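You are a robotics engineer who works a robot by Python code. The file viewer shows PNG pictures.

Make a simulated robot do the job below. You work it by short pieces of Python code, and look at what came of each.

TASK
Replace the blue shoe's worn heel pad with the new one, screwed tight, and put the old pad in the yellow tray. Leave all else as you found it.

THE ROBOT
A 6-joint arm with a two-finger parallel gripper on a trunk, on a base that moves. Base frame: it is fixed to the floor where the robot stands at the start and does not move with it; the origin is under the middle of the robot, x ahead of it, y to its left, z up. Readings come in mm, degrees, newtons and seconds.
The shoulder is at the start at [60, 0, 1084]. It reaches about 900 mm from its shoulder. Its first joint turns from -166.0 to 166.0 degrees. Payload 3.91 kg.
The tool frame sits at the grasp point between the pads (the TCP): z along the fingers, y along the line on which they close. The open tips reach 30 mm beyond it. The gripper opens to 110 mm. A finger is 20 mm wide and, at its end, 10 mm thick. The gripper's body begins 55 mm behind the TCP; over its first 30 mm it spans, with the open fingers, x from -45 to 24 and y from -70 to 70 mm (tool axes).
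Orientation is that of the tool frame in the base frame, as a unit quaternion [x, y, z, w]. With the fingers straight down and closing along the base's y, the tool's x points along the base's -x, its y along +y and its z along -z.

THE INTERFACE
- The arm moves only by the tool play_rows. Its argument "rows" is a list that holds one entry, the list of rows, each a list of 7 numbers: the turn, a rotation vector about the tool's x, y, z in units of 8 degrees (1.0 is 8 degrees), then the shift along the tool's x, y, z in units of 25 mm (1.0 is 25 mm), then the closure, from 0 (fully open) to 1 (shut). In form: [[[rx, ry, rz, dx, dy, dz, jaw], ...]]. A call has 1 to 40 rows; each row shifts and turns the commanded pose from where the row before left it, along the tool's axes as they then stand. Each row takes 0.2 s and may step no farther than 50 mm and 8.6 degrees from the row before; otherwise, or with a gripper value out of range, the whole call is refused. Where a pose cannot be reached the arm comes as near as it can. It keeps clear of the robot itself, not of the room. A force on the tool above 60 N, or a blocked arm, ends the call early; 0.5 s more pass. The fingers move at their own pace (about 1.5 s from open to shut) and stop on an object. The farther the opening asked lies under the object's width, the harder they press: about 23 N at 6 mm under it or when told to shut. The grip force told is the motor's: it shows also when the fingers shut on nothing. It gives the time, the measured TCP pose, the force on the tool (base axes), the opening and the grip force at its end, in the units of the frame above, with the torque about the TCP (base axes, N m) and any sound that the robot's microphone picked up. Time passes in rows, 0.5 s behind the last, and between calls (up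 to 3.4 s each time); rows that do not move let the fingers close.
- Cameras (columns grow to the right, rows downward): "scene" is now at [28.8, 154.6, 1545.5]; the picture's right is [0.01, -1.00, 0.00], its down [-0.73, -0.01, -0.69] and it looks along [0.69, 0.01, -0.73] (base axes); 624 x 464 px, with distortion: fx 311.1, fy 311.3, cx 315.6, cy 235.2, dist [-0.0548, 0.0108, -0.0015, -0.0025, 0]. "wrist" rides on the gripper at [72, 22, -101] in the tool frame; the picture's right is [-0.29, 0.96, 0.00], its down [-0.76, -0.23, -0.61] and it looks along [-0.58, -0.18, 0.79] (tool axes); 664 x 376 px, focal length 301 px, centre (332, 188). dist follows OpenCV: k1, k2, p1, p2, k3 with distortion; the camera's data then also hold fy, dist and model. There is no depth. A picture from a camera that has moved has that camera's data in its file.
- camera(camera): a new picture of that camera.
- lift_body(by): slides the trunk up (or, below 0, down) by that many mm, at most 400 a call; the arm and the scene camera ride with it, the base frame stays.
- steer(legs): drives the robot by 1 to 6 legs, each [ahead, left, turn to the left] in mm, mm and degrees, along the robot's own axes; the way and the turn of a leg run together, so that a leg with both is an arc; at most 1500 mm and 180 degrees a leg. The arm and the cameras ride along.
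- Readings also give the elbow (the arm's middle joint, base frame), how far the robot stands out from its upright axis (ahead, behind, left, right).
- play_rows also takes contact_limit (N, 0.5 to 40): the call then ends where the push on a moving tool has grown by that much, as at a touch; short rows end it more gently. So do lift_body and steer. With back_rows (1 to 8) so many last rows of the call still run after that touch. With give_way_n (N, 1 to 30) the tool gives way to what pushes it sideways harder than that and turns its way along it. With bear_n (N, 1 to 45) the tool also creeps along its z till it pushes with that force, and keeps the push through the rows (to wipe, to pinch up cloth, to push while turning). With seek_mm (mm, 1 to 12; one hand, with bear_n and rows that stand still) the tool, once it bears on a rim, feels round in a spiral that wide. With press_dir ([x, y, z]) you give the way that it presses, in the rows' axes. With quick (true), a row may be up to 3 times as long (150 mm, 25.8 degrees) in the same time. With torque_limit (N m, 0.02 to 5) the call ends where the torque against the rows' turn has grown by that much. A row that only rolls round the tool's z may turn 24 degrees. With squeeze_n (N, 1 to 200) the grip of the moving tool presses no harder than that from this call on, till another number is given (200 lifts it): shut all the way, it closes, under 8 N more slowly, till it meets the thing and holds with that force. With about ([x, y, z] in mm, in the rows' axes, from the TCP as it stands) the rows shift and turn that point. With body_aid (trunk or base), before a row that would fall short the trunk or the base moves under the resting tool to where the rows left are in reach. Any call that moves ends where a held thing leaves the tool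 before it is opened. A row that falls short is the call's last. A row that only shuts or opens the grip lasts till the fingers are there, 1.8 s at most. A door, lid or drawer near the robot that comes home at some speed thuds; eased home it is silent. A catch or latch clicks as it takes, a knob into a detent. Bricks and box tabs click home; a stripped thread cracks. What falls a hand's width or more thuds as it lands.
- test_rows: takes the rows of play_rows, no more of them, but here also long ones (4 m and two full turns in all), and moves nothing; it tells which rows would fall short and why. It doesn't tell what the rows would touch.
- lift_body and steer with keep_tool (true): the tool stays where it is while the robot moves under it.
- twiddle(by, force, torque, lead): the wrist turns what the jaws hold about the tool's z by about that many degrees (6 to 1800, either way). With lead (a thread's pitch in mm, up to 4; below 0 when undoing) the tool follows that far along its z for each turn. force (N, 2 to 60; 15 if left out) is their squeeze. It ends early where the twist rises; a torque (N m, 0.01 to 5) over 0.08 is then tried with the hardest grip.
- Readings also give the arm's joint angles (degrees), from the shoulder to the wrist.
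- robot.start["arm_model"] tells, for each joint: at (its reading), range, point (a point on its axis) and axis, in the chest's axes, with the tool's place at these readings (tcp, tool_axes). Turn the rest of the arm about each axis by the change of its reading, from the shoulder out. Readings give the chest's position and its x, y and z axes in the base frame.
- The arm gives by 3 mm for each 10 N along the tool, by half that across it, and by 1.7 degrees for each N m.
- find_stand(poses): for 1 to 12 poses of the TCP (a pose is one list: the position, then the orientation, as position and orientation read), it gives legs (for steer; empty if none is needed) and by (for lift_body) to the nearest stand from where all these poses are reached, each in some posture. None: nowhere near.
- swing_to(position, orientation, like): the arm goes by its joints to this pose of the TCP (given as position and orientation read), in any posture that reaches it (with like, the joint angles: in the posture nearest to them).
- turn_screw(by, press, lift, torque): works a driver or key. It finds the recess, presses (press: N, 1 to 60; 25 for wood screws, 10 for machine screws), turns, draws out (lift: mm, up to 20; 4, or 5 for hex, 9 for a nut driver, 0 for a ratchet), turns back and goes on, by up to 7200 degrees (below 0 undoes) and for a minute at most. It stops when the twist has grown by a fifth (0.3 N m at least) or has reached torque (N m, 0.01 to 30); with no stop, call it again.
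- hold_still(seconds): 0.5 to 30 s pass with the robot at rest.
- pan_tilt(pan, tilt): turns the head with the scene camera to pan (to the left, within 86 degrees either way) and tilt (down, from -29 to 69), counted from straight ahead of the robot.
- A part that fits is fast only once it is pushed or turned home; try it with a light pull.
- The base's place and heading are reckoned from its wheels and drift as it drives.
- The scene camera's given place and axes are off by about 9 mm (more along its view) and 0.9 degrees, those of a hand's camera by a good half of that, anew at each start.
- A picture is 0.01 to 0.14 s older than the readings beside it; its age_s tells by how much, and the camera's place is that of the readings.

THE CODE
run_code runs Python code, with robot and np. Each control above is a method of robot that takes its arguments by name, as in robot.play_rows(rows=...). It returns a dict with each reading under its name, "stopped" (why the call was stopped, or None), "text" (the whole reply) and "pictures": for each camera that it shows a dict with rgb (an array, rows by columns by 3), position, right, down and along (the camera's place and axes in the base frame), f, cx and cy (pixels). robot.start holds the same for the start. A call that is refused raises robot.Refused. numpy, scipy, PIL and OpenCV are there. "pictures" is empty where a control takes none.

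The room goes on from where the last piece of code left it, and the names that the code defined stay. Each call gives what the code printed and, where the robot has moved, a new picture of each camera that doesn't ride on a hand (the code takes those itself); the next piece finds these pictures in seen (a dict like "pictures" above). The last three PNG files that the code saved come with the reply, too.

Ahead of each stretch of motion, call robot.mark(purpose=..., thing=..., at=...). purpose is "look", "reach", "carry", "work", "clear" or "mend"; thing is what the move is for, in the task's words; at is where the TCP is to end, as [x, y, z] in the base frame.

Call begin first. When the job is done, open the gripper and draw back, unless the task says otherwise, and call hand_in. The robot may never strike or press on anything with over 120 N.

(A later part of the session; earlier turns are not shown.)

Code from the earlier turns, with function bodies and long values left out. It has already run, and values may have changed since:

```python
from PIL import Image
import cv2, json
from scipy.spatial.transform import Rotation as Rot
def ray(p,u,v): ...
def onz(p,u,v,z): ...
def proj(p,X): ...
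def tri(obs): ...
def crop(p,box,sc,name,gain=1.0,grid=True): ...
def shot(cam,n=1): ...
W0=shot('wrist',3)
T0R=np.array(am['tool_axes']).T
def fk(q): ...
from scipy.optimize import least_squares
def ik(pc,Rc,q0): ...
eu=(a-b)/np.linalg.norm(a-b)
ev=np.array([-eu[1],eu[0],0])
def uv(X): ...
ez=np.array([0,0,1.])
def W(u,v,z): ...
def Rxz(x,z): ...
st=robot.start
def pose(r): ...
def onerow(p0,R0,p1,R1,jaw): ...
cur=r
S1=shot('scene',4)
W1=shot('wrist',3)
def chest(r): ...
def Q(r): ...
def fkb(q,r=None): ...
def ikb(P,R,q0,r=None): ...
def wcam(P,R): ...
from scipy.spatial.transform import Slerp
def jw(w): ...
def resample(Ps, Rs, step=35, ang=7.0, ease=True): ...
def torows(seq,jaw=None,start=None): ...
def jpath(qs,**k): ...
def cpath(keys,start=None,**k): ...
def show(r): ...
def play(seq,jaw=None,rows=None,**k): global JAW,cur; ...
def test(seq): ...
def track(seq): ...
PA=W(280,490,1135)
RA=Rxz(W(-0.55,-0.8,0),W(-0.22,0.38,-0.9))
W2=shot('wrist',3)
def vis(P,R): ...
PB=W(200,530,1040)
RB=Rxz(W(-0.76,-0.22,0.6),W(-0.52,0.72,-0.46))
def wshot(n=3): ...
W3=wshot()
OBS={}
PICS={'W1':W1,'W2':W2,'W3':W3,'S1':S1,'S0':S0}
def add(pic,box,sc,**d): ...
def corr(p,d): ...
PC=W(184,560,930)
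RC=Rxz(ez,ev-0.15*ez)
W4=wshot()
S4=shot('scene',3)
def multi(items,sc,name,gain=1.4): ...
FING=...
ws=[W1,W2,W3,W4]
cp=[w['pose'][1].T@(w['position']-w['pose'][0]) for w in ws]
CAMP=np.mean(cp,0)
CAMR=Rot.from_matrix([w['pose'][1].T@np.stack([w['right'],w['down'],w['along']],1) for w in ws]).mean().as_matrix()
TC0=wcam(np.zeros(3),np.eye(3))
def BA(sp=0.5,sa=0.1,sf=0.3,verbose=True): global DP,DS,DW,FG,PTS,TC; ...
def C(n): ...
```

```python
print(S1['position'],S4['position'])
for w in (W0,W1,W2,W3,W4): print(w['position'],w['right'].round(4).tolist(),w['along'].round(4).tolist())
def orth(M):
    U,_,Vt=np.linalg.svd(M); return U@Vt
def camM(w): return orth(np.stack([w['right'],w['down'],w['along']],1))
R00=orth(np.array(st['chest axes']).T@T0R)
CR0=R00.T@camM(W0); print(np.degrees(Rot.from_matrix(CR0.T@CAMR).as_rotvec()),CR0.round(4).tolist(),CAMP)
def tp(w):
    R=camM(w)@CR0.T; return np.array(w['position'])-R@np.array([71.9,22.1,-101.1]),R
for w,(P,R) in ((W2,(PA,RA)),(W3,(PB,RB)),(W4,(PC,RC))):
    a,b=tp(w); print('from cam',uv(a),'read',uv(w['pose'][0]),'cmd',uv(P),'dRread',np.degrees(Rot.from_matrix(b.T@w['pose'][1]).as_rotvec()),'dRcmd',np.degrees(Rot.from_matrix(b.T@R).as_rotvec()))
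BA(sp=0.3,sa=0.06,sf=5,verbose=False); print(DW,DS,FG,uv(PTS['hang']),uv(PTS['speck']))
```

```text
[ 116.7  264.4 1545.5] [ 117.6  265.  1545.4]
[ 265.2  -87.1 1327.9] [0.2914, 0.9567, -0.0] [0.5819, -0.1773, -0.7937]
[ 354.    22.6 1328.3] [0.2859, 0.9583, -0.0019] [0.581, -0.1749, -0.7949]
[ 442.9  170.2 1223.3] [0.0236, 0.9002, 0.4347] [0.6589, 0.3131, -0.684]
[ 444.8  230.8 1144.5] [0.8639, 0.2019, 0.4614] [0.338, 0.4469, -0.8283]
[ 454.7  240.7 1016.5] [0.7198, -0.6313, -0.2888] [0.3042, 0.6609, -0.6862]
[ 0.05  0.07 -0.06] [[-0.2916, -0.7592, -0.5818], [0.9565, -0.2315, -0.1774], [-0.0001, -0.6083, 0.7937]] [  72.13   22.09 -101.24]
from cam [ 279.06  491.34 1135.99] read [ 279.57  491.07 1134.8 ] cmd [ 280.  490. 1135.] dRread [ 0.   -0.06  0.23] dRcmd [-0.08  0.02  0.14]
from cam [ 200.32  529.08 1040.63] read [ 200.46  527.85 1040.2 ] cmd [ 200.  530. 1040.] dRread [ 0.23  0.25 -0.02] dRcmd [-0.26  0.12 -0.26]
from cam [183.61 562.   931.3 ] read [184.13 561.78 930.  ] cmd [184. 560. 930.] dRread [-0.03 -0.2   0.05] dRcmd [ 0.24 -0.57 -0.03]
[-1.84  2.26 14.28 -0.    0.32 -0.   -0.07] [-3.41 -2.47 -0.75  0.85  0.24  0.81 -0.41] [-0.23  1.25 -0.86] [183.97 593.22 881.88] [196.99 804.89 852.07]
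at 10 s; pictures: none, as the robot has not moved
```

```python
CAMP=np.array([72.0,22.0,-101.2]); CAMR=Rot.from_matrix([CR0,CAMR]).mean().as_matrix(); TC0=wcam(np.zeros(3),np.eye(3))
def fuse(w):
    if w.get('fused'): return w
    R=camM(w)@CAMR.T; P=np.array(w['position'])-R@CAMP
    R=Rot.from_matrix([R,w['pose'][1]]).mean().as_matrix(); P=(P+w['pose'][0])/2
    w.update(wcam(P,R)); w['tool']=(P,R); w['fused']=True; return w
for w in ws: fuse(w)
def wshot(n=3):
    w=shot('wrist',n); w['pose']=pose(cur); return fuse(w)
FING[5]=(-1,-1,79.9,259.1,178.6)
BA(sp=.45,sa=.11,verbose=False); print(DW,FG)
def px(box,sc,x,y): return (x/sc+box[0]-.5,y/sc+box[1]-.5)
def plane(c,a,b):
    o,d1=ray(c,*a);_,d2=ray(c,*b);n=np.cross(d1,d2);n/=np.linalg.norm(n);return n,n@o
pl=[plane(C('W2'),px((290,15),7,690,195),px((290,15),7,900,393)),plane(C('W3'),px((240,120),6.5,726,268),px((240,120),6.5,965,118)),plane(C('W4'),px((280,60),4.5,314,291),px((280,60),4.5,285,130))]
for v in (590,620,700,770):
    A=np.array([[n@eu,n[2]] for n,d in pl]);b=np.array([d-v*(n@ev) for n,d in pl]);x=np.linalg.lstsq(A,b,rcond=None)[0];print(v,x,A@x-b)
print([uv(n) for n,d in pl])
for n in ('hang','tip','nk','speck','bFL','bolt'): print(n,uv(PTS[n]))
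def ortho(c,z,u0,u1,v0,v1,s=4):
    U,V=np.meshgrid(np.arange(u0,u1,1/s),np.arange(v1,v0,-1/s)); X=U[...,None]*eu+V[...,None]*ev+z*ez
    m=proj(c,X.reshape(-1,3)).reshape(U.shape+(2,)).astype(np.float32)
    a=cv2.remap(np.array(c['rgb'],np.float32),m[...,0],m[...,1],cv2.INTER_CUBIC); a=np.clip(a*1.4,0,255).astype(np.uint8).copy()
    for u in range(int(u0//10+1)*10,int(u1),10):
        x=int((u-u0)*s); cv2.putText(a,str(u),(x-10,12),0,.35,(255,255,0))
        for v in range(int(v0//10+1)*10,int(v1),10):
            y=int((v1-v)*s); cv2.circle(a,(x,y),1,(0,255,255),-1)
            if u==int(u0//10+1)*10: cv2.putText(a,str(v),(0,y+3),0,.35,(255,255,0))
    return a
Image.fromarray(np.hstack([ortho(C(n),866,140,230,550,795) for n in ('W2','W3','W4')])).save('a.png')
print('edge',uv(onz(C('W3'),*px((240,120),6.5,0,515),851)),uv(onz(C('W3'),*px((240,120),6.5,133,712),851)),uv(onz(C('W2'),*px((230,0),4,270,0),851)),uv(onz(C('W2'),*px((230,0),4,0,545),851)))
```

```text
[-1.68  1.86 14.6  -0.06  0.33 -0.07 -0.01] [-0.3   1.08 -0.73]
590 [187.99 882.95] [-0.01 -0.03  0.04]
620 [187.17 877.71] [-0.02 -0.05  0.08]
700 [184.99 863.72] [-0.05 -0.11  0.16]
770 [183.09 851.49] [-0.08 -0.16  0.24]
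[array([ 0.98, -0.  , -0.18]), array([ 1.  ,  0.02, -0.06]), array([ 1.  ,  0.01, -0.1 ])]
hang [184.19 593.38 881.05]
tip [183.25 783.52 854.92]
nk [183.19 772.82 855.23]
speck [196.97 806.79 849.82]
bFL [221.71 595.88 853.56]
bolt [150.06 584.68 862.77]
edge [160.92 558.95 851.  ] [195.58 559.61 851.  ] [213.41 560.49 851.  ] [391.15 564.58 851.  ]
at 10 s; pictures: a.png
```

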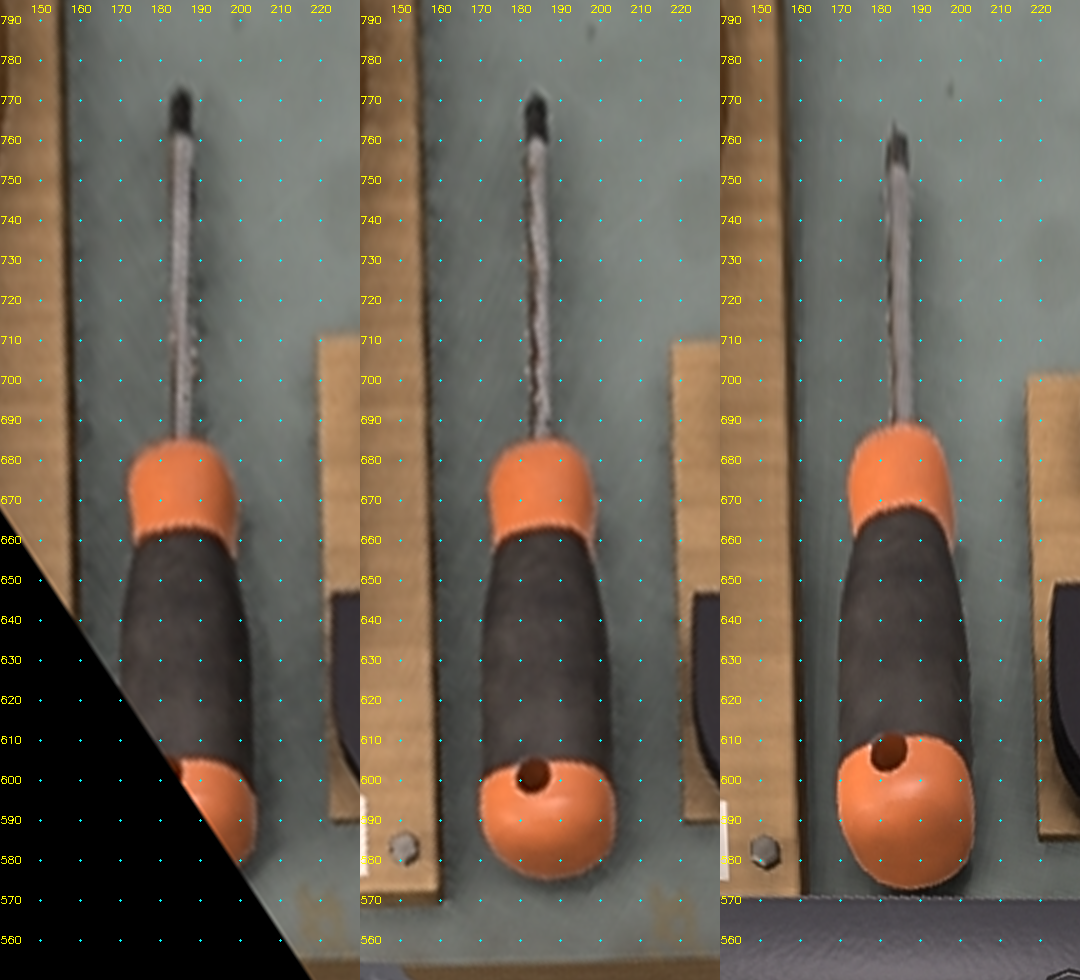

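```python
def onplane(c,u,v,n,d):
    o,r_=ray(c,u,v); n=np.array(n,float); return o+r_*(d-n@o)/(n@r_)
for (x,y) in [(654,150),(690,138),(735,127),(775,145),(830,210),(865,248),(925,243),(960,256),(989,283)]:
    u,v=px((280,60),4.5,x,y); print((x,y),[onplane(TC,u,v,[1,0,0],xx) for xx in (9.7,6)])
for (x,y) in [(800,190),(860,250),(918,318),(847,345),(950,322)]:
    u,v=px((0,0),1.6,x,y); print((x,y),[onplane(TC,u,v,[1,0,0],xx) for xx in (9.7,6)])
multi([(W3,(240,160,290,200)),(W4,(295,220,345,262))],10,'a.png',1.4)
crop(W4,(410,70,610,230),5,'b.png',1.5)
crop(S4,(255,270,365,360),9,'c.png',1.8)
```

```text
(654, 150) [array([ 9.7 , 41.36, 29.57]), array([ 6.  , 43.04, 37.98])]
(690, 138) [array([ 9.7 , 44.66, 29.96]), array([ 6.  , 46.57, 38.41])]
(735, 127) [array([ 9.7 , 48.53, 29.62]), array([ 6.  , 50.7 , 38.04])]
(775, 145) [array([ 9.7 , 50.19, 23.77]), array([ 6.  , 52.48, 31.78])]
(830, 210) [array([ 9.7 , 49.98,  9.77]), array([ 6.  , 52.26, 16.8 ])]
(865, 248) [array([ 9.7 , 50.04,  2.65]), array([ 6.  , 52.33,  9.18])]
(925, 243) [array([ 9.7 , 53.67,  1.15]), array([ 6.  , 56.2 ,  7.58])]
(960, 256) [array([ 9.7 , 54.85, -1.84]), array([ 6.  , 57.47,  4.38])]
(989, 283) [array([ 9.7 , 54.93, -6.22]), array([ 6.  , 57.56, -0.31])]
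(800, 190) [array([ 9.7 , 55.96, -3.92]), array([ 6.  , 58.66,  2.15])]
(860, 250) [array([  9.7 ,  55.64, -25.89]), array([  6.  ,  58.31, -21.35])]
(918, 318) [array([  9.7 ,  54.41, -42.26]), array([  6.  ,  57.  , -38.87])]
(847, 345) [array([  9.7 ,  44.7 , -44.39]), array([  6.  ,  46.61, -41.15])]
(950, 322) [array([  9.7 ,  57.09, -44.01]), array([  6.  ,  59.87, -40.74])]
at 10 s; pictures: a.png, b.png, c.png
```

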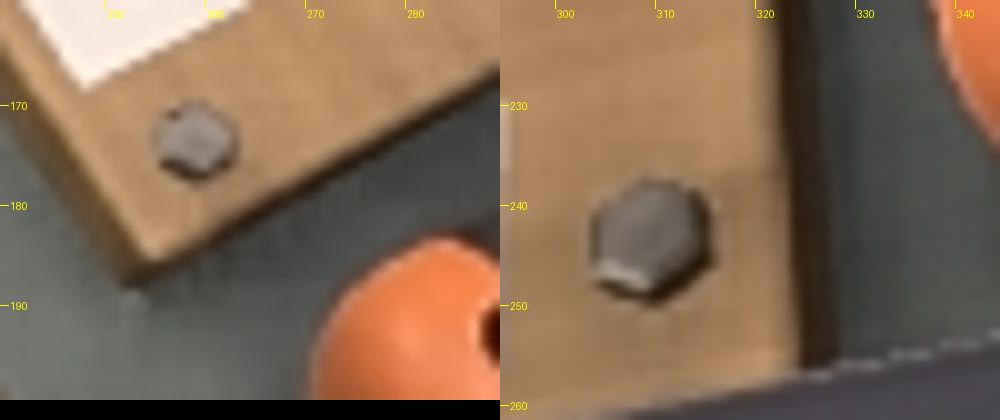

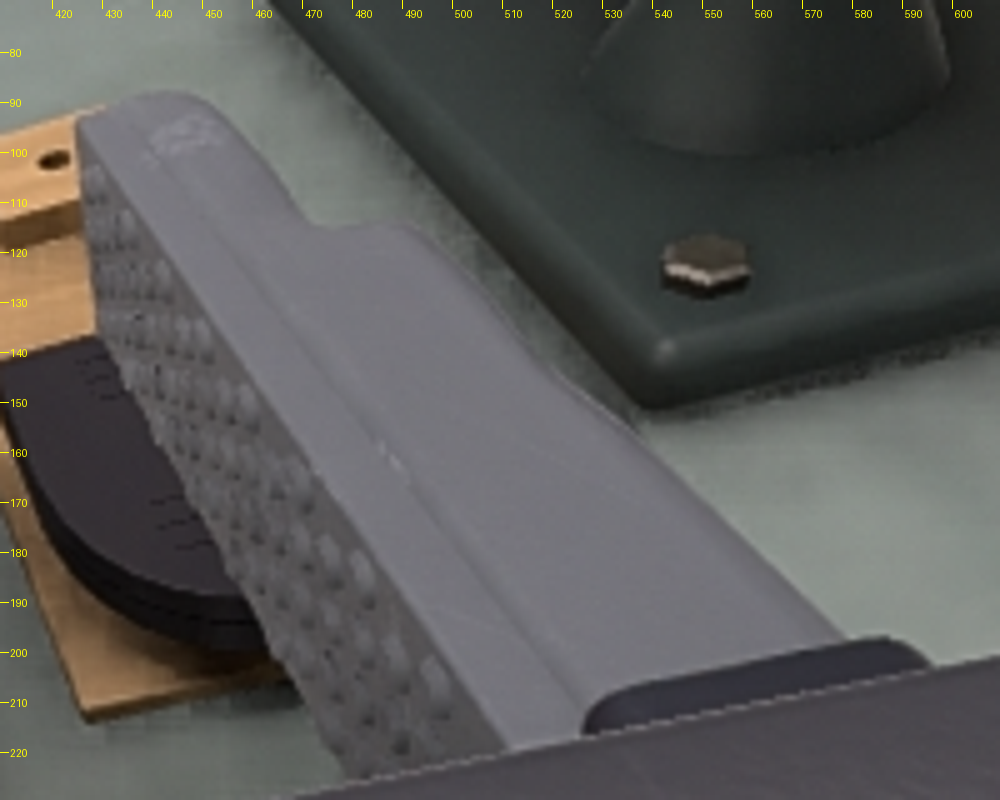

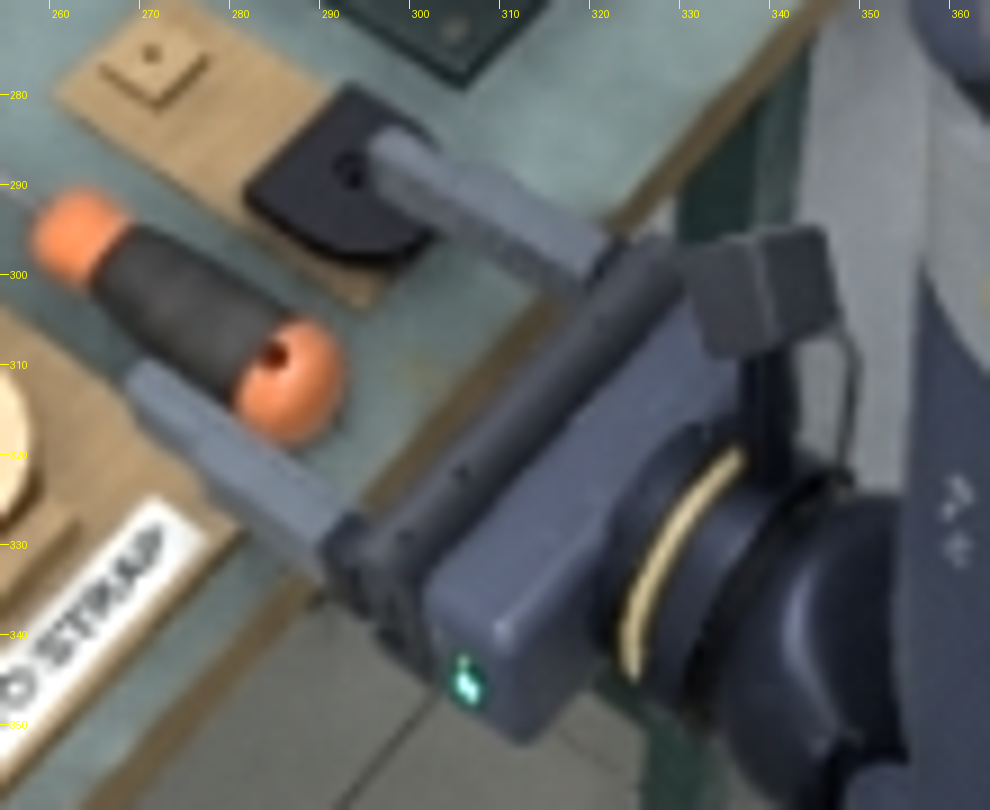

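```python
zd=W(-0.0185,1,-np.tan(np.radians(4.0))); zd/=np.linalg.norm(zd)
ph=np.radians(10.0)
RG=Rxz(W(np.sin(ph),0,np.cos(ph)),zd)
PG=W(187.2,606,868.8)
def est():
    # best estimate of the tool pose, from reading and camera place
    return wshot(1)['tool']
s0=W4['tool']
seq=cpath([(W(186.5,592,912),Slerp([0,1],Rot.from_matrix([s0[1],RG]))(0.75).as_matrix()),(PG+W(0,-1,26),RG)],start=s0,step=18,ang=4)
play(None,rows=torows(seq,jw(41),start=s0))
W5=wshot(); PICS['W5']=W5; print(uv(W5['tool'][0]))
crop(W5,(0,0,664,376),1.6,'a.png',1.3); crop(W5,(270,20,520,270),4,'b.png',1.4)
for n in ('blk','bBL','bBR','pL','pR','pad','hang','sFL','sBL','sFR','nk','speck','sh1','kBL'): print(n,((proj(C('W5'),PTS[n])[0]+.5-[270,20])*4).round(0))
```

```text
t 11.8 uvz [188.08 604.46 893.2 ] z [-0.018, 0.997, -0.075] x [0.17, 0.077, 0.982] F [0.94 0.11 0.7 ] T [0.02, -0.04, 0.02] w 41.0 0.1 q [-18.1  69.4 116.8 145.9  91.    6.3] stop None
   > joints allow a turn about the tool's z of: [160.0, -170.0]
[187.74 604.41 893.66]
blk [667. 244.]
bBL [496. 306.]
bBR [800. 162.]
pL [599. 451.]
pR [1027.  266.]
pad [888. 464.]
hang [289. 816.]
sFL [1502.  190.]
sBL [965. -38.]
sFR [2271. -117.]
nk [298. 264.]
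speck [353. 199.]
sh1 [-15. 271.]
kBL [575. 250.]
at 12 s; pictures: scene, a.png, b.png
```

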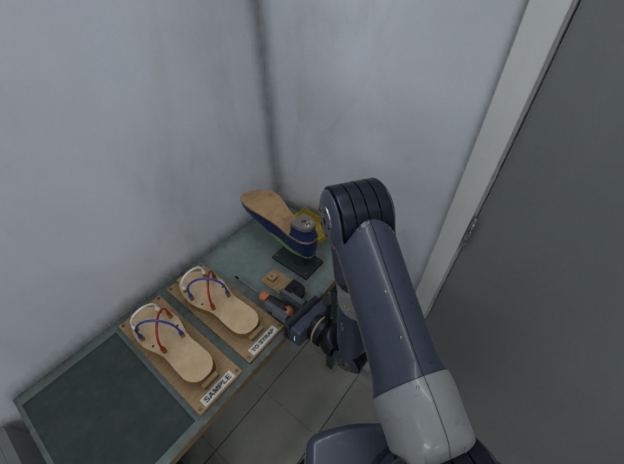

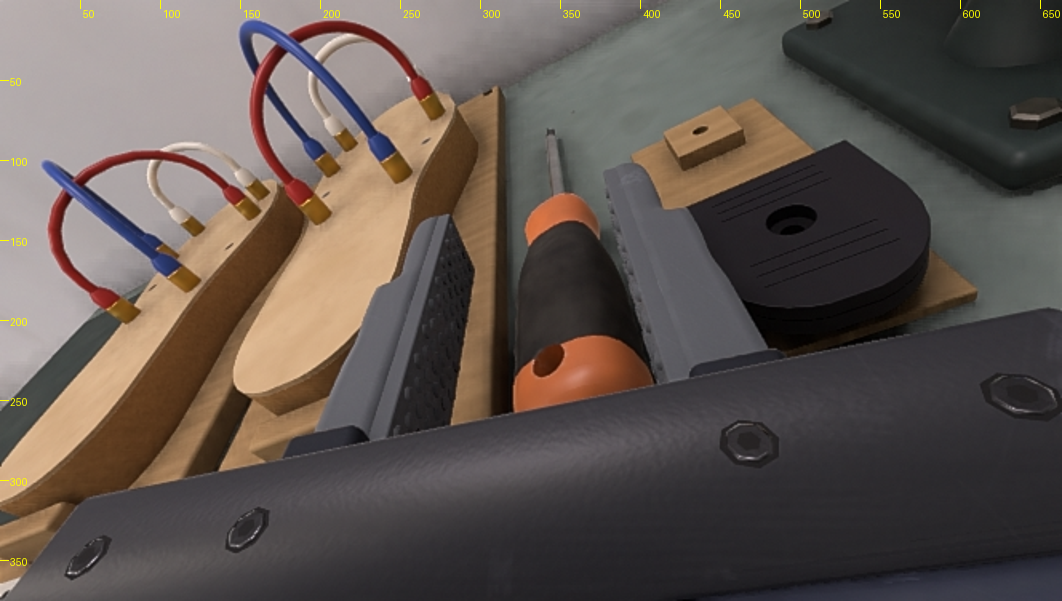

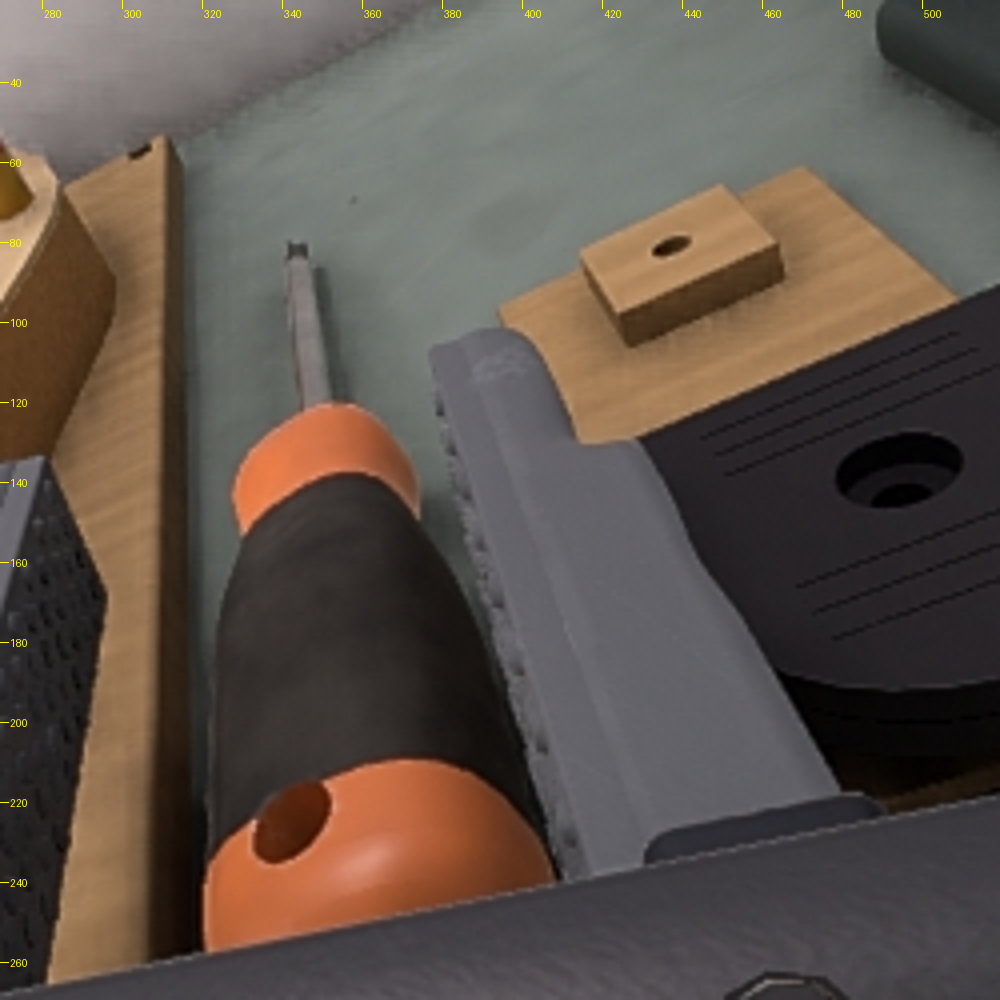

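```python
add('W5',(270,20),4,blk=(671,246),bBL=(498,307),bBR=(804,165),pad=(899,470),hang=(293,821),nk=(298,257),speck=(353,200),kBL=(579,250),kFL=(620,315),bolt2=(139,149))
add('W5',(0,0),1.6,pR=(845,140),sh1=(426,141),sh2=(229,246),sFL=(1037,108),bFR=(978,289))
FING+= [(1,-1,41,*px((270,20),4,44,455)),(-1,-1,41,*px((270,20),4,108,597)),(1,1,41,*px((270,20),4,428,349))]
BA(sp=.45,sa=.11)
def toolof(n):
    c=corr(PICS[n],np.zeros(6)); c=corr(c,DP[n]); R=camM(c)@CAMR.T; return c['position']-R@CAMP,R
print(uv(toolof('W5')[0]))
Image.fromarray(np.hstack([ortho(C(n),865.5,140,230,550,795) for n in ('W3','W4','W5')])).save('a.png')
```

```text
fing [[-0.1, 0.0], [-0.1, 0.1], [-0.1, -0.1], [0.2, 0.3], [0.2, 0.1], [-0.1, -0.3], [-0.5, -0.2], [0.3, 0.2], [-0.0, -0.1], [0.1, -0.1]]
S0 rms 0.24 dp [ 0.1  -0.13 -0.55 -0.05 -0.03 -0.09] []
S1 rms 0.27 dp [-0.02 -0.01  0.    0.03  0.01  0.03] [('bFL', [-1.0, 0.0])]
W1 rms 0.26 dp [ 0.18  0.01  0.05  0.02 -0.02  0.02] []
W2 rms 0.18 dp [-0.07  0.2   0.   -0.04  0.02 -0.1 ] []
W3 rms 3.84 dp [-0.28 -0.14 -0.09  0.01  0.03 -0.08] [('sh2', [-22.4, 0.2])]
W4 rms 5.26 dp [ 0.31  0.4  -0.47 -0.02 -0.01  0.02] [('sh2', [-30.6, 0.3])]
W5 rms 5.75 dp [-0.15 -0.31  0.55  0.02  0.    0.18] [('sh2', [0.9, -31.5])]
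DW [-1.75  1.55 15.17 -0.1   0.37 -0.07  0.07] [0.25 0.46 0.67 0.1  0.09 0.06 0.24]
DS [-1.98 -1.8  -1.78  0.86  0.08  0.64 -0.03] [3.75 3.2  3.44 0.24 0.26 0.25 0.29]
FG [-0.31  0.89 -0.49] [0.07 0.15 0.63]
bBL [218.48 721.61 852.87] [0.91 1.08 1.04]
bBR [272.13 724.18 852.09] [1.06 0.94 1.03]
bFL [221.94 596.29 853.04] [0.75 0.87 1.38]
bFR [275.34 598.25 853.15] [0.81 0.64 1.05]
blk [245.56 702.42 860.33] [0.89 0.91 0.94]
bolt [150.39 584.58 862.97] [0.51 0.97 1.24]
bolt2 [142.3  882.6  862.14] [1.58 2.58 1.44]
hL [ 310.79  678.66 1025.39] [2.1  1.56 1.87]
hR [ 355.09  672.78 1032.08] [2.82 1.51 2.16]
hang [184.45 593.41 881.19] [0.49 0.82 0.9 ]
heel [ 335.32  657.73 1025.59] [2.43 1.43 2.1 ]
kBL [233.39 713.03 860.77] [0.97 1.05 1.01]
kFL [234.28 691.23 859.12] [0.92 0.99 1.01]
nk [183.9  770.79 856.82] [1.09 1.59 1.27]
pL [223.17 643.9  870.27] [0.78 0.92 1.11]
pR [271.48 645.69 870.08] [0.79 0.71 0.85]
pad [248.01 622.38 870.14] [0.72 0.73 0.9 ]
sBL [306.63 741.73 864.23] [1.17 0.92 1.05]
sFL [308.99 634.78 865.12] [0.83 0.63 0.83]
sFR [365.24 636.5  865.08] [1.22 0.63 1.07]
sh1 [127.72 758.55 888.39] [0.76 1.41 0.92]
sh2 [ 79.39 683.01 926.26] [0.67 1.33 0.78]
speck [197.12 807.27 849.23] [1.38 1.83 1.33]
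tip [183.45 783.51 854.64] [1.1  1.49 1.27]
[187.58 605.07 893.64]
at 12 s; pictures: a.png
```

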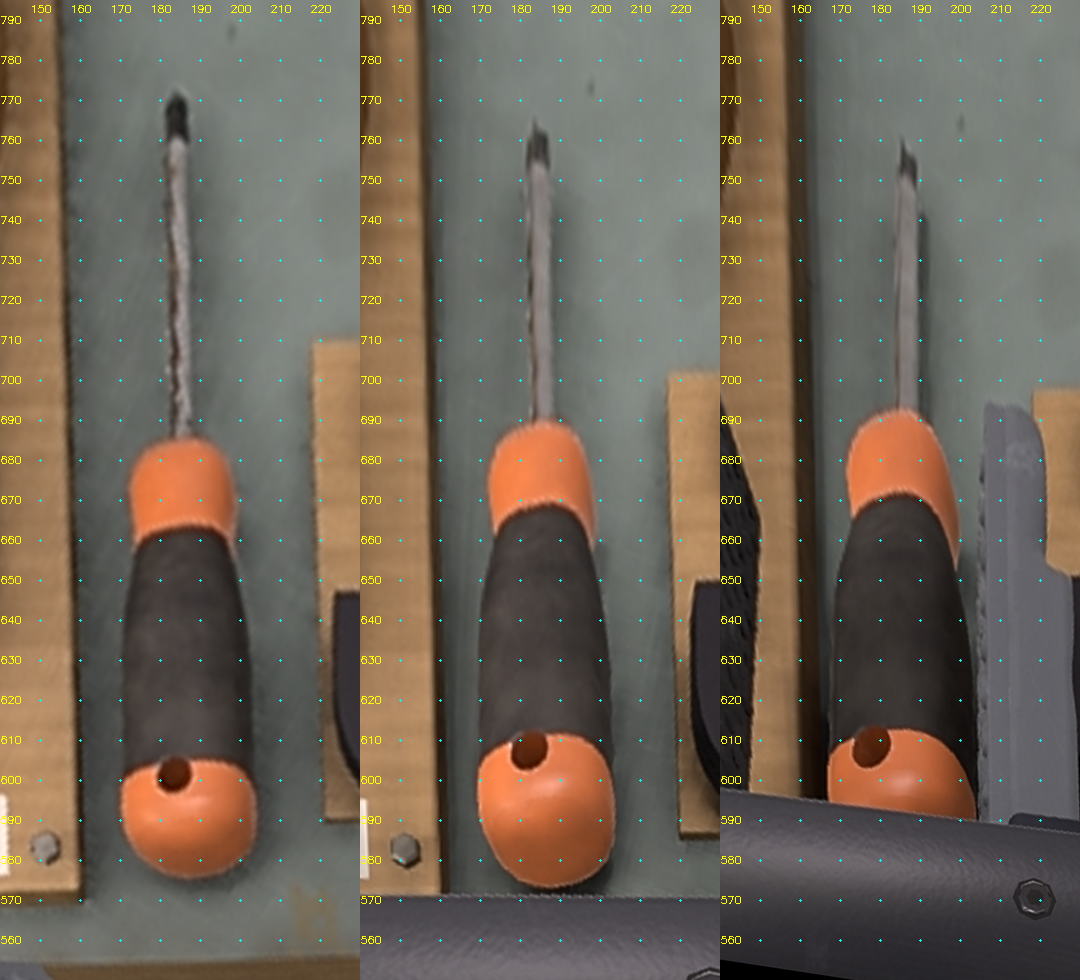

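```python
del OBS[('W5','sh2')]; BA(sp=.45,sa=.11,verbose=False); print(DW,uv(PTS['hang']),uv(PTS['bolt']),uv(PTS['speck']))
s0=toolof('W5'); print(uv(s0[0]))
PG=W(187.4,606,868.6)
robot.mark(purpose="reach",thing="screwdriver",at=PG.round().tolist())
seq=cpath([(PG+4*ez,RG)],start=s0,step=5,ang=3,ease=False)+[(PG+2*ez,RG),(PG,RG)]
play(None,rows=torows(seq,jw(41),start=s0),contact_limit=4)
W6=wshot(); PICS['W6']=W6; print(uv(W6['tool'][0]))
crop(W6,(0,0,664,376),1.6,'a.png',1.3)
```

```text
[-1.66  1.85 15.13 -0.05  0.33 -0.08 -0.05] [184.32 593.23 880.98] [150.25 584.65 862.64] [196.97 806.53 849.75]
[187.49 604.78 893.72]
t 13.6 uvz [186.89 605.94 869.8 ] z [-0.018, 0.997, -0.07] x [0.174, 0.072, 0.982] F [-0.06 -0.56  0.2 ] T [0.04, 0.03, -0.02] w 41.0 0.0 q [-18.4  74.1 114.1 146.2  92.9   5.5] stop None
   > joints allow a turn about the tool's z of: [160.0, -170.0]
[186.34 605.71 869.54]
at 14 s; pictures: scene, a.png
```

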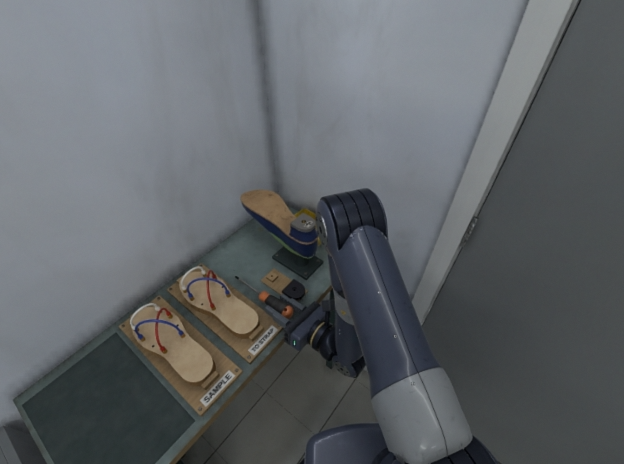

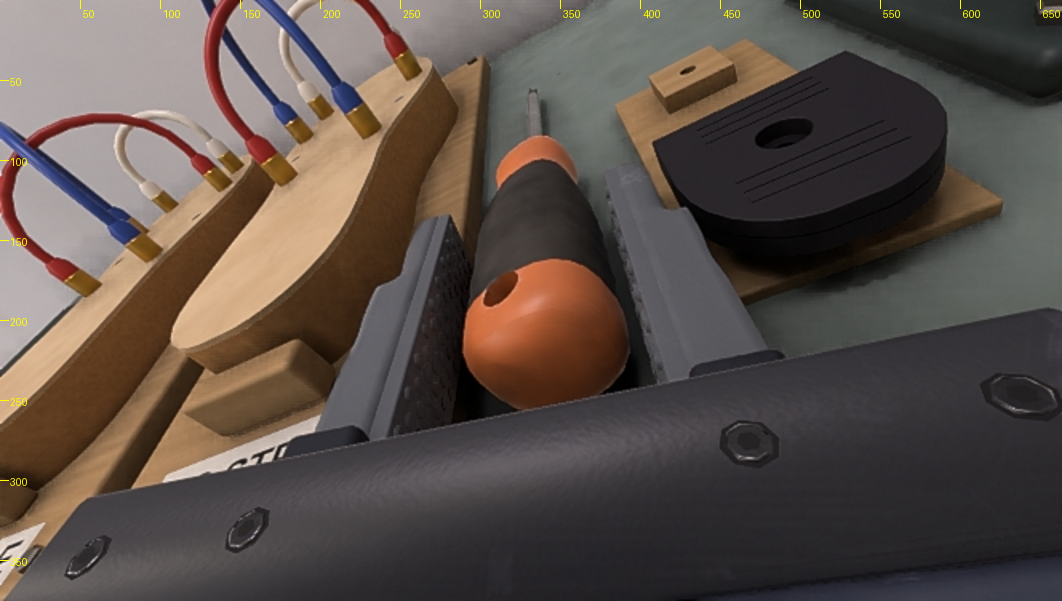

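```python
play(None,rows=[[0,0,0,0,0,0,1.0]])
W7=wshot(); PICS['W7']=W7; print(uv(W7['tool'][0]))
crop(W7,(0,0,664,376),1.6,'a.png',1.3)
crop(W6,(380,10,640,200),4,'b.png',2.2)
for n in ('blk','bBL','bBR','pL','pR','pad','bFR','kBL','kFL'): print(n,((proj(C('W6'),PTS[n])[0]+.5-[380,10])*4).round(0))
```

```text
t 14.2 uvz [188.19 606.08 868.8 ] z [-0.018, 0.997, -0.07] x [0.174, 0.072, 0.982] F [0.36 0.03 0.4 ] T [-0.01, 0.04, -0.02] w 33.7 22.9 q [-18.3  74.2 114.  146.1  92.8   5.6] stop None
   > mean force: [-0.11, -0.06, 0.36]
   > joints allow a turn about the tool's z of: [160.0, -170.0]
[187.75 605.6  869.17]
blk [202. 138.]
bBL [ 21. 225.]
bBR [349.  61.]
pL [117. 319.]
pR [598.  91.]
pad [443. 298.]
bFR [992. 464.]
kBL [104. 152.]
kFL [146. 210.]
at 14 s; pictures: scene, a.png, b.png
```

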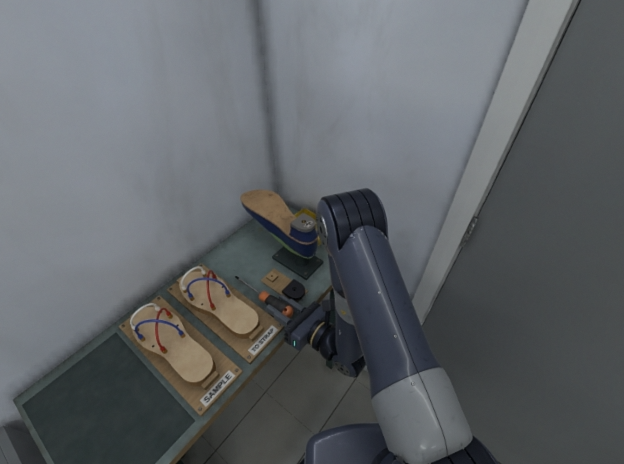

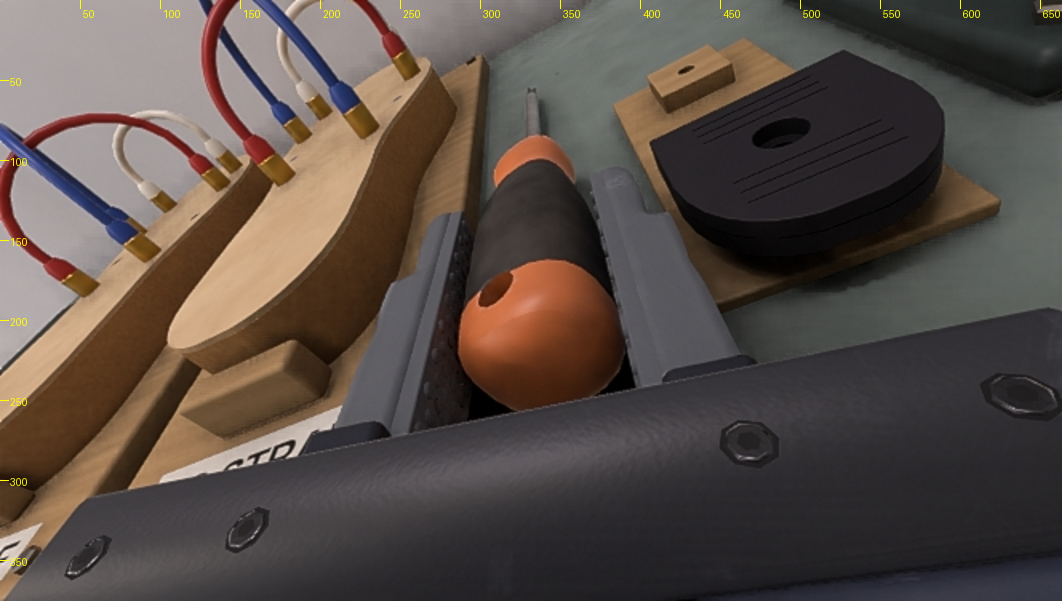

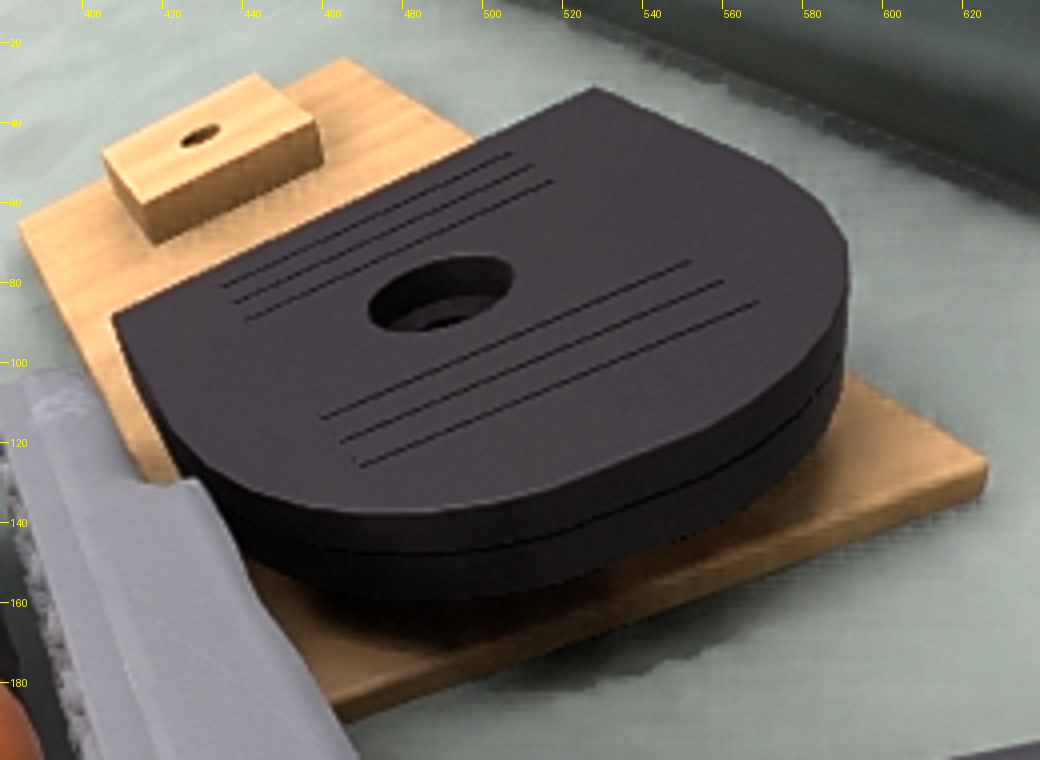

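```python
add('W6',(380,10),4,blk=(200,136),bBL=(17,223),bBR=(346,57),pL=(112,316),pR=(596,86),pad=(441,293),bFR=(990,463),kBL=(102,150),kFL=(143,205))
BA(sp=.45,sa=.11,verbose=False); print(DW,DP['W6'],[(n,uv(PTS[n])) for n in ('pad','pL','pR','blk','tip')])
T6=toolof('W6'); print(uv(T6[0]))
tipT=T6[1].T@(PTS['tip']-T6[0]); print('tip in tool',tipT, proj(TC,tipT))
GRASP1=(W(187.5,605.9,869.1),RG); qG=Q(cur)
RV=Rxz(-eu,-ez)
H=PTS['heel']
for dz in (30,8,-5):
    print(ikb(H+ez*(178+dz),RV,[-20,40,36,0,103,60]))
qV,_=ikb(H+ez*(178+25),RV,[-20,40,36,0,103,60])
qL,_=ikb(PG+W(0,-3,60),RG,qG)
seq=jpath([qL,qV]); test(seq)
q=Q(cur)
for P,R in seq:
    q,e=ikb(P,R,q); print(uv(P).round(0),'tip',uv(P+R@tipT).round(0),q.round(0),proj(wcam(P,R),H)[0].round(0))
multi([(W6,(318,45,348,75)),(W7,(318,45,348,75))],14,'a.png',1.5)
```

```text
[-1.68  1.84 15.18 -0.04  0.34 -0.08 -0.07] [ 0.2   0.02  0.21 -0.03  0.03  0.01] [('pad', array([247.84, 621.76, 870.75])), ('pL', array([222.96, 643.44, 870.73])), ('pR', array([271.22, 644.95, 870.82])), ('blk', array([245.37, 701.97, 860.78])), ('tip', array([183.34, 782.81, 855.33]))]
[186.49 605.81 869.24]
tip in tool [ -1.37   0.23 177.56] [[332.94  55.95]]
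(array([-20.14,  43.53,  29.25,   0.01, 107.17,  58.9 ]), np.float64(2.7924824579913993e-13))
(array([-20.14,  42.64,  34.54,   0.01, 102.77,  58.9 ]), np.float64(1.485812436816197e-13))
(array([-20.14,  42.32,  37.3 ,   0.01, 100.33,  58.9 ]), np.float64(1.5551689957195643e-11))
28 rows: every row is in reach
[189. 606. 886.] tip [186. 783. 871.] [-18.  71. 116. 146.  91.   6.] [  850. -1226.]
[189. 604. 919.] tip [186. 781. 904.] [-18.  64. 119. 146.  89.   8.] [ 744. -610.]
[189. 611. 952.] tip [181. 789. 947.] [-18.  60. 120. 144.  88.  12.] [ 722. -353.]
[180. 621. 983.] tip [158. 797. 989.] [-18.  56. 119. 140.  88.  16.] [ 825. -249.]
[ 166.  629. 1008.] tip [ 126.  801. 1022.] [-18.  53. 117. 134.  89.  20.] [1054. -211.]
[ 152.  634. 1026.] tip [  93.  801. 1047.] [-18.  51. 115. 128.  89.  23.] [1501. -189.]
[ 139.  638. 1041.] tip [  61.  796. 1065.] [-18.  50. 113. 122.  89.  25.] [2678. -132.]
[ 127.  640. 1053.] tip [  32.  788. 1078.] [-18.  49. 110. 115.  90.  28.] [12774.   613.]
[ 117.  641. 1062.] tip [   5.  777. 1086.] [-18.  48. 107. 109.  90.  30.] [-4892.  -881.]
[ 109.  641. 1069.] tip [ -18.  763. 1089.] [-18.  47. 104. 103.  91.  32.] [-2243.  -805.]
[ 103.  640. 1075.] tip [ -37.  748. 1088.] [-18.  47. 101.  97.  92.  34.] [-1667.  -981.]
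[ 100.  638. 1078.] tip [ -51.  732. 1083.] [-18.  46.  97.  90.  92.  36.] [-1643. -1412.]
[  99.  637. 1081.] tip [ -59.  716. 1075.] [-18.  46.  93.  84.  93.  38.] [-2356. -2682.]
[ 102.  636. 1082.] tip [ -62.  701. 1063.] [-19.  45.  90.  78.  94.  39.] [-20611. -28382.]
[ 108.  635. 1084.] tip [ -59.  686. 1049.] [-19.  45.  86.  72.  94.  41.] [2187. 3345.]
[ 116.  634. 1085.] tip [ -50.  674. 1035.] [-19.  45.  82.  66.  95.  43.] [1007. 1590.]
[ 127.  635. 1086.] tip [ -35.  664. 1020.] [-19.  44.  78.  60.  96.  44.] [ 676. 1042.]
[ 142.  636. 1089.] tip [ -14.  656. 1005.] [-19.  44.  73.  54.  97.  46.] [535. 772.]
[ 158.  639. 1093.] tip [ 12. 650. 993.] [-19.  44.  69.  48.  98.  47.] [462. 608.]
[ 176.  641. 1099.] tip [ 42. 647. 983.] [-19.  44.  65.  42.  99.  49.] [421. 494.]
[ 197.  645. 1107.] tip [ 77. 646. 977.] [-19.  44.  60.  36. 100.  50.] [397. 409.]
[ 218.  648. 1118.] tip [114. 646. 974.] [-19.  44.  56.  30. 101.  52.] [381. 340.]
[ 240.  652. 1132.] tip [154. 649. 977.] [-20.  43.  51.  25. 102.  53.] [370. 281.]
[ 262.  655. 1149.] tip [195. 651. 985.] [-20.  43.  47.  19. 103.  54.] [362. 229.]
[ 284.  657. 1169.] tip [236. 654. 998.] [-20.  43.  42.  14. 104.  56.] [355. 179.]
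[ 306.  658. 1191.] tip [ 277.  656. 1016.] [-20.  43.  38.   8. 105.  57.] [347. 131.]
[ 326.  658. 1216.] tip [ 317.  658. 1038.] [-20.  43.  33.   3. 106.  58.] [337.  82.]
[ 335.  657. 1229.] tip [ 337.  658. 1051.] [-20.  43.  31.   0. 106.  59.] [332.  57.]
at 14 s; pictures: scene, a.png
```

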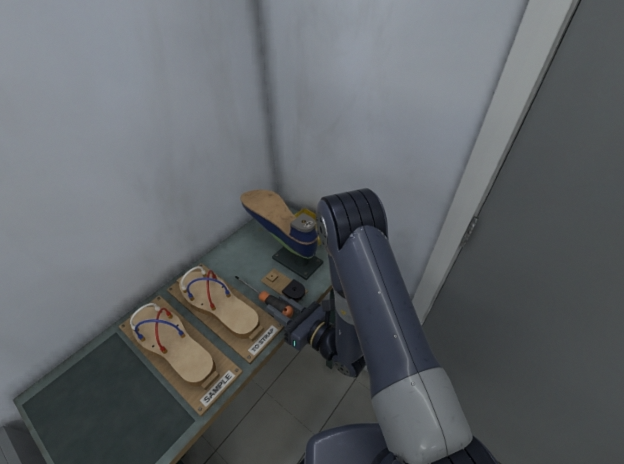

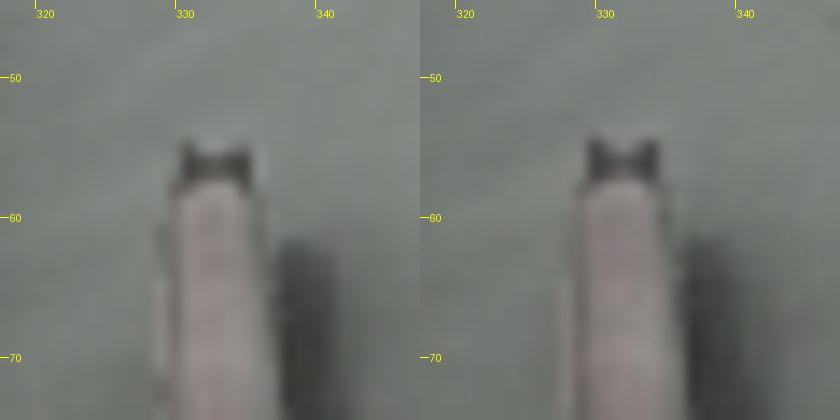

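```python
def Rpr(t,roll_end=-90):
    # pitch down from the bench grip to upright, rolling on the way
    pit=np.radians(4+86*t); yaw=np.radians(1.06*(1-t)+10*np.sin(np.pi*t))
    z=W(-np.sin(yaw),np.cos(yaw)*np.cos(pit),-np.cos(yaw)*np.sin(pit)); x=W(0,np.sin(pit),np.cos(pit))
    return Rxz(x,z)@Rot.from_rotvec([0,0,np.radians(10+(roll_end-10)*t)]).as_matrix()
print(np.degrees(Rot.from_matrix(Rpr(0).T@RG).magnitude()),np.degrees(Rot.from_matrix(Rpr(1).T@RV).magnitude()))
def tipkey(X,R): return (X-R@tipT,R)
upkeys=[(PG+W(0,-2,45),RG),(W(192,598,1000),Rpr(.12)),(W(208,600,1090),Rpr(.32)),(W(240,612,1170),Rpr(.56)),(W(285,636,1222),Rpr(.8))]
endkey=tipkey(H+ez*25,RV)
seq=cpath(upkeys+[endkey],start=W7['tool']); test(seq)
q=Q(cur)
for P,R in seq:
    q,e=ikb(P,R,q); print(uv(P).round(0),'tip',uv(P+R@tipT).round(0),q.round(0),round(e,1),proj(wcam(P,R),H)[0].round(0))
```

```text
0.049527052984060904 1.3825854213533475e-14
21 rows: every row is in reach
[187. 605. 886.] tip [184. 782. 872.] [-18.  71. 116. 146.  92.   6.] 0.0 [  850. -1202.]
[187. 604. 920.] tip [183. 780. 904.] [-18.  64. 119. 145.  88.   7.] 0.0 [ 768. -613.]
[189. 601. 954.] tip [180. 776. 926.] [-16.  54. 122. 142.  79.   7.] 0.0 [ 756. -303.]
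[191. 598. 988.] tip [178. 771. 947.] [-15.  44. 124. 137.  68.   9.] 0.0 [ 708. -100.]
[ 194.  598. 1016.] tip [176. 766. 962.] [-14.  35. 123. 130.  58.  14.] 0.0 [669.  17.]
[ 197.  598. 1040.] tip [175. 762. 974.] [-14.  28. 121. 119.  49.  21.] 0.0 [629.  92.]
[ 202.  599. 1065.] tip [177. 756. 985.] [-13.  22. 118. 106.  43.  32.] 0.0 [584. 142.]
[ 208.  600. 1089.] tip [180. 749. 997.] [-13.  18. 114.  89.  40.  44.] 0.0 [542. 172.]
[ 213.  601. 1109.] tip [ 183.  742. 1005.] [-13.  16. 109.  74.  41.  56.] 0.0 [509. 190.]
[ 221.  604. 1129.] tip [ 188.  735. 1014.] [-13.  15. 103.  60.  44.  66.] 0.0 [476. 199.]
[ 229.  607. 1148.] tip [ 196.  728. 1023.] [-14.  14.  97.  49.  49.  73.] 0.0 [447. 201.]
[ 237.  611. 1166.] tip [ 206.  721. 1030.] [-14.  15.  91.  40.  54.  77.] 0.0 [421. 197.]
[ 246.  615. 1181.] tip [ 216.  713. 1036.] [-15.  17.  84.  33.  60.  79.] 0.0 [400. 189.]
[ 256.  620. 1196.] tip [ 228.  706. 1043.] [-16.  19.  77.  27.  67.  79.] 0.0 [381. 179.]
[ 267.  626. 1209.] tip [ 241.  699. 1049.] [-17.  22.  70.  22.  74.  79.] 0.0 [364. 166.]
[ 278.  632. 1219.] tip [ 257.  693. 1053.] [-17.  25.  63.  17.  80.  77.] 0.0 [350. 150.]
[ 289.  638. 1223.] tip [ 273.  685. 1053.] [-18.  28.  57.  13.  85.  74.] 0.0 [341. 133.]
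[ 301.  643. 1226.] tip [ 288.  677. 1052.] [-19.  32.  50.  10.  91.  71.] 0.0 [335. 115.]
[ 314.  649. 1227.] tip [ 306.  669. 1051.] [-19.  36.  42.   6.  97.  66.] 0.0 [332.  94.]
[ 327.  654. 1228.] tip [ 325.  661. 1051.] [-20.  41.  35.   2. 103.  62.] 0.0 [332.  71.]
[ 334.  657. 1229.] tip [ 335.  657. 1051.] [-20.  43.  31.   0. 106.  59.] 0.0 [332.  58.]
at 14 s; pictures: scene
```

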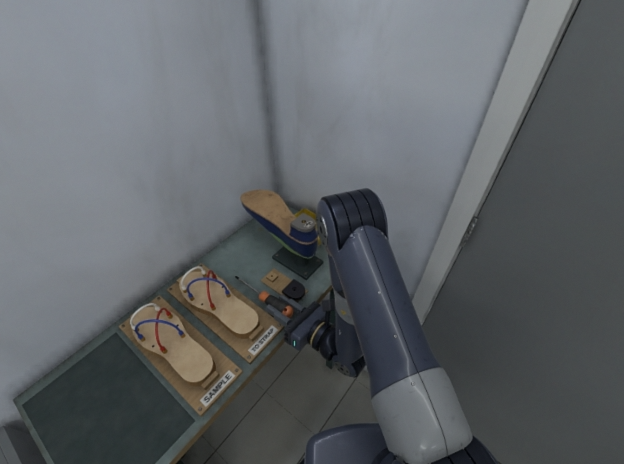

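```python
robot.mark(purpose="carry",thing="screwdriver to the heel screw",at=(H+ez*184).round().tolist())
play(None,rows=torows(seq[:14],1.0,start=W7['tool']))
W8=wshot(); PICS['W8']=W8; print(uv(W8['tool'][0]))
crop(W8,(0,0,664,376),1.6,'a.png',1.3); crop(W8,(340,130,430,220),10,'b.png',1.3)
for n in PTS: print(n,(proj(C('W8'),PTS[n])[0]).round(1),end='; ')
```

```text
t 17.5 uvz [ 256.05  619.16 1195.3 ] z [-0.167, 0.49, -0.856] x [-0.815, 0.42, 0.399] F [-0.34  0.75 -1.5 ] T [-0.01, 0.04, -0.03] w 33.7 22.7 q [-15.5  18.4  77.9  27.3  66.8  78.9] stop None
   > joints allow a turn about the tool's z of: [90.0, -250.0]
[ 256.13  618.76 1196.14]
bBL [307.2  80.3]; bBR [336.3 103.7]; bFL [256.1 150.4]; bFR [286.8 171.7]; blk [314.5 102.4]; bolt [206.8 124.1]; bolt2 [336.2 -52.6]; hL [377.7 143.9]; hR [409.4 177.1]; hang [230.4 134.7]; heel [383.  176.4]; kBL [312.5  91. ]; kFL [303.3 103.8]; nk [309.5  35.5]; pL [277.3 124. ]; pR [305.3 145. ]; pad [282.2 147.6]; sBL [363.2 108.6]; sFL [320.5 166.7]; sFR [350.  188.2]; sh1 [271.9   2.1]; sh2 [227.4 -36.9]; speck [331.3  24.1]; tip [314.6  28.6];
at 17 s; pictures: scene, a.png, b.png
```

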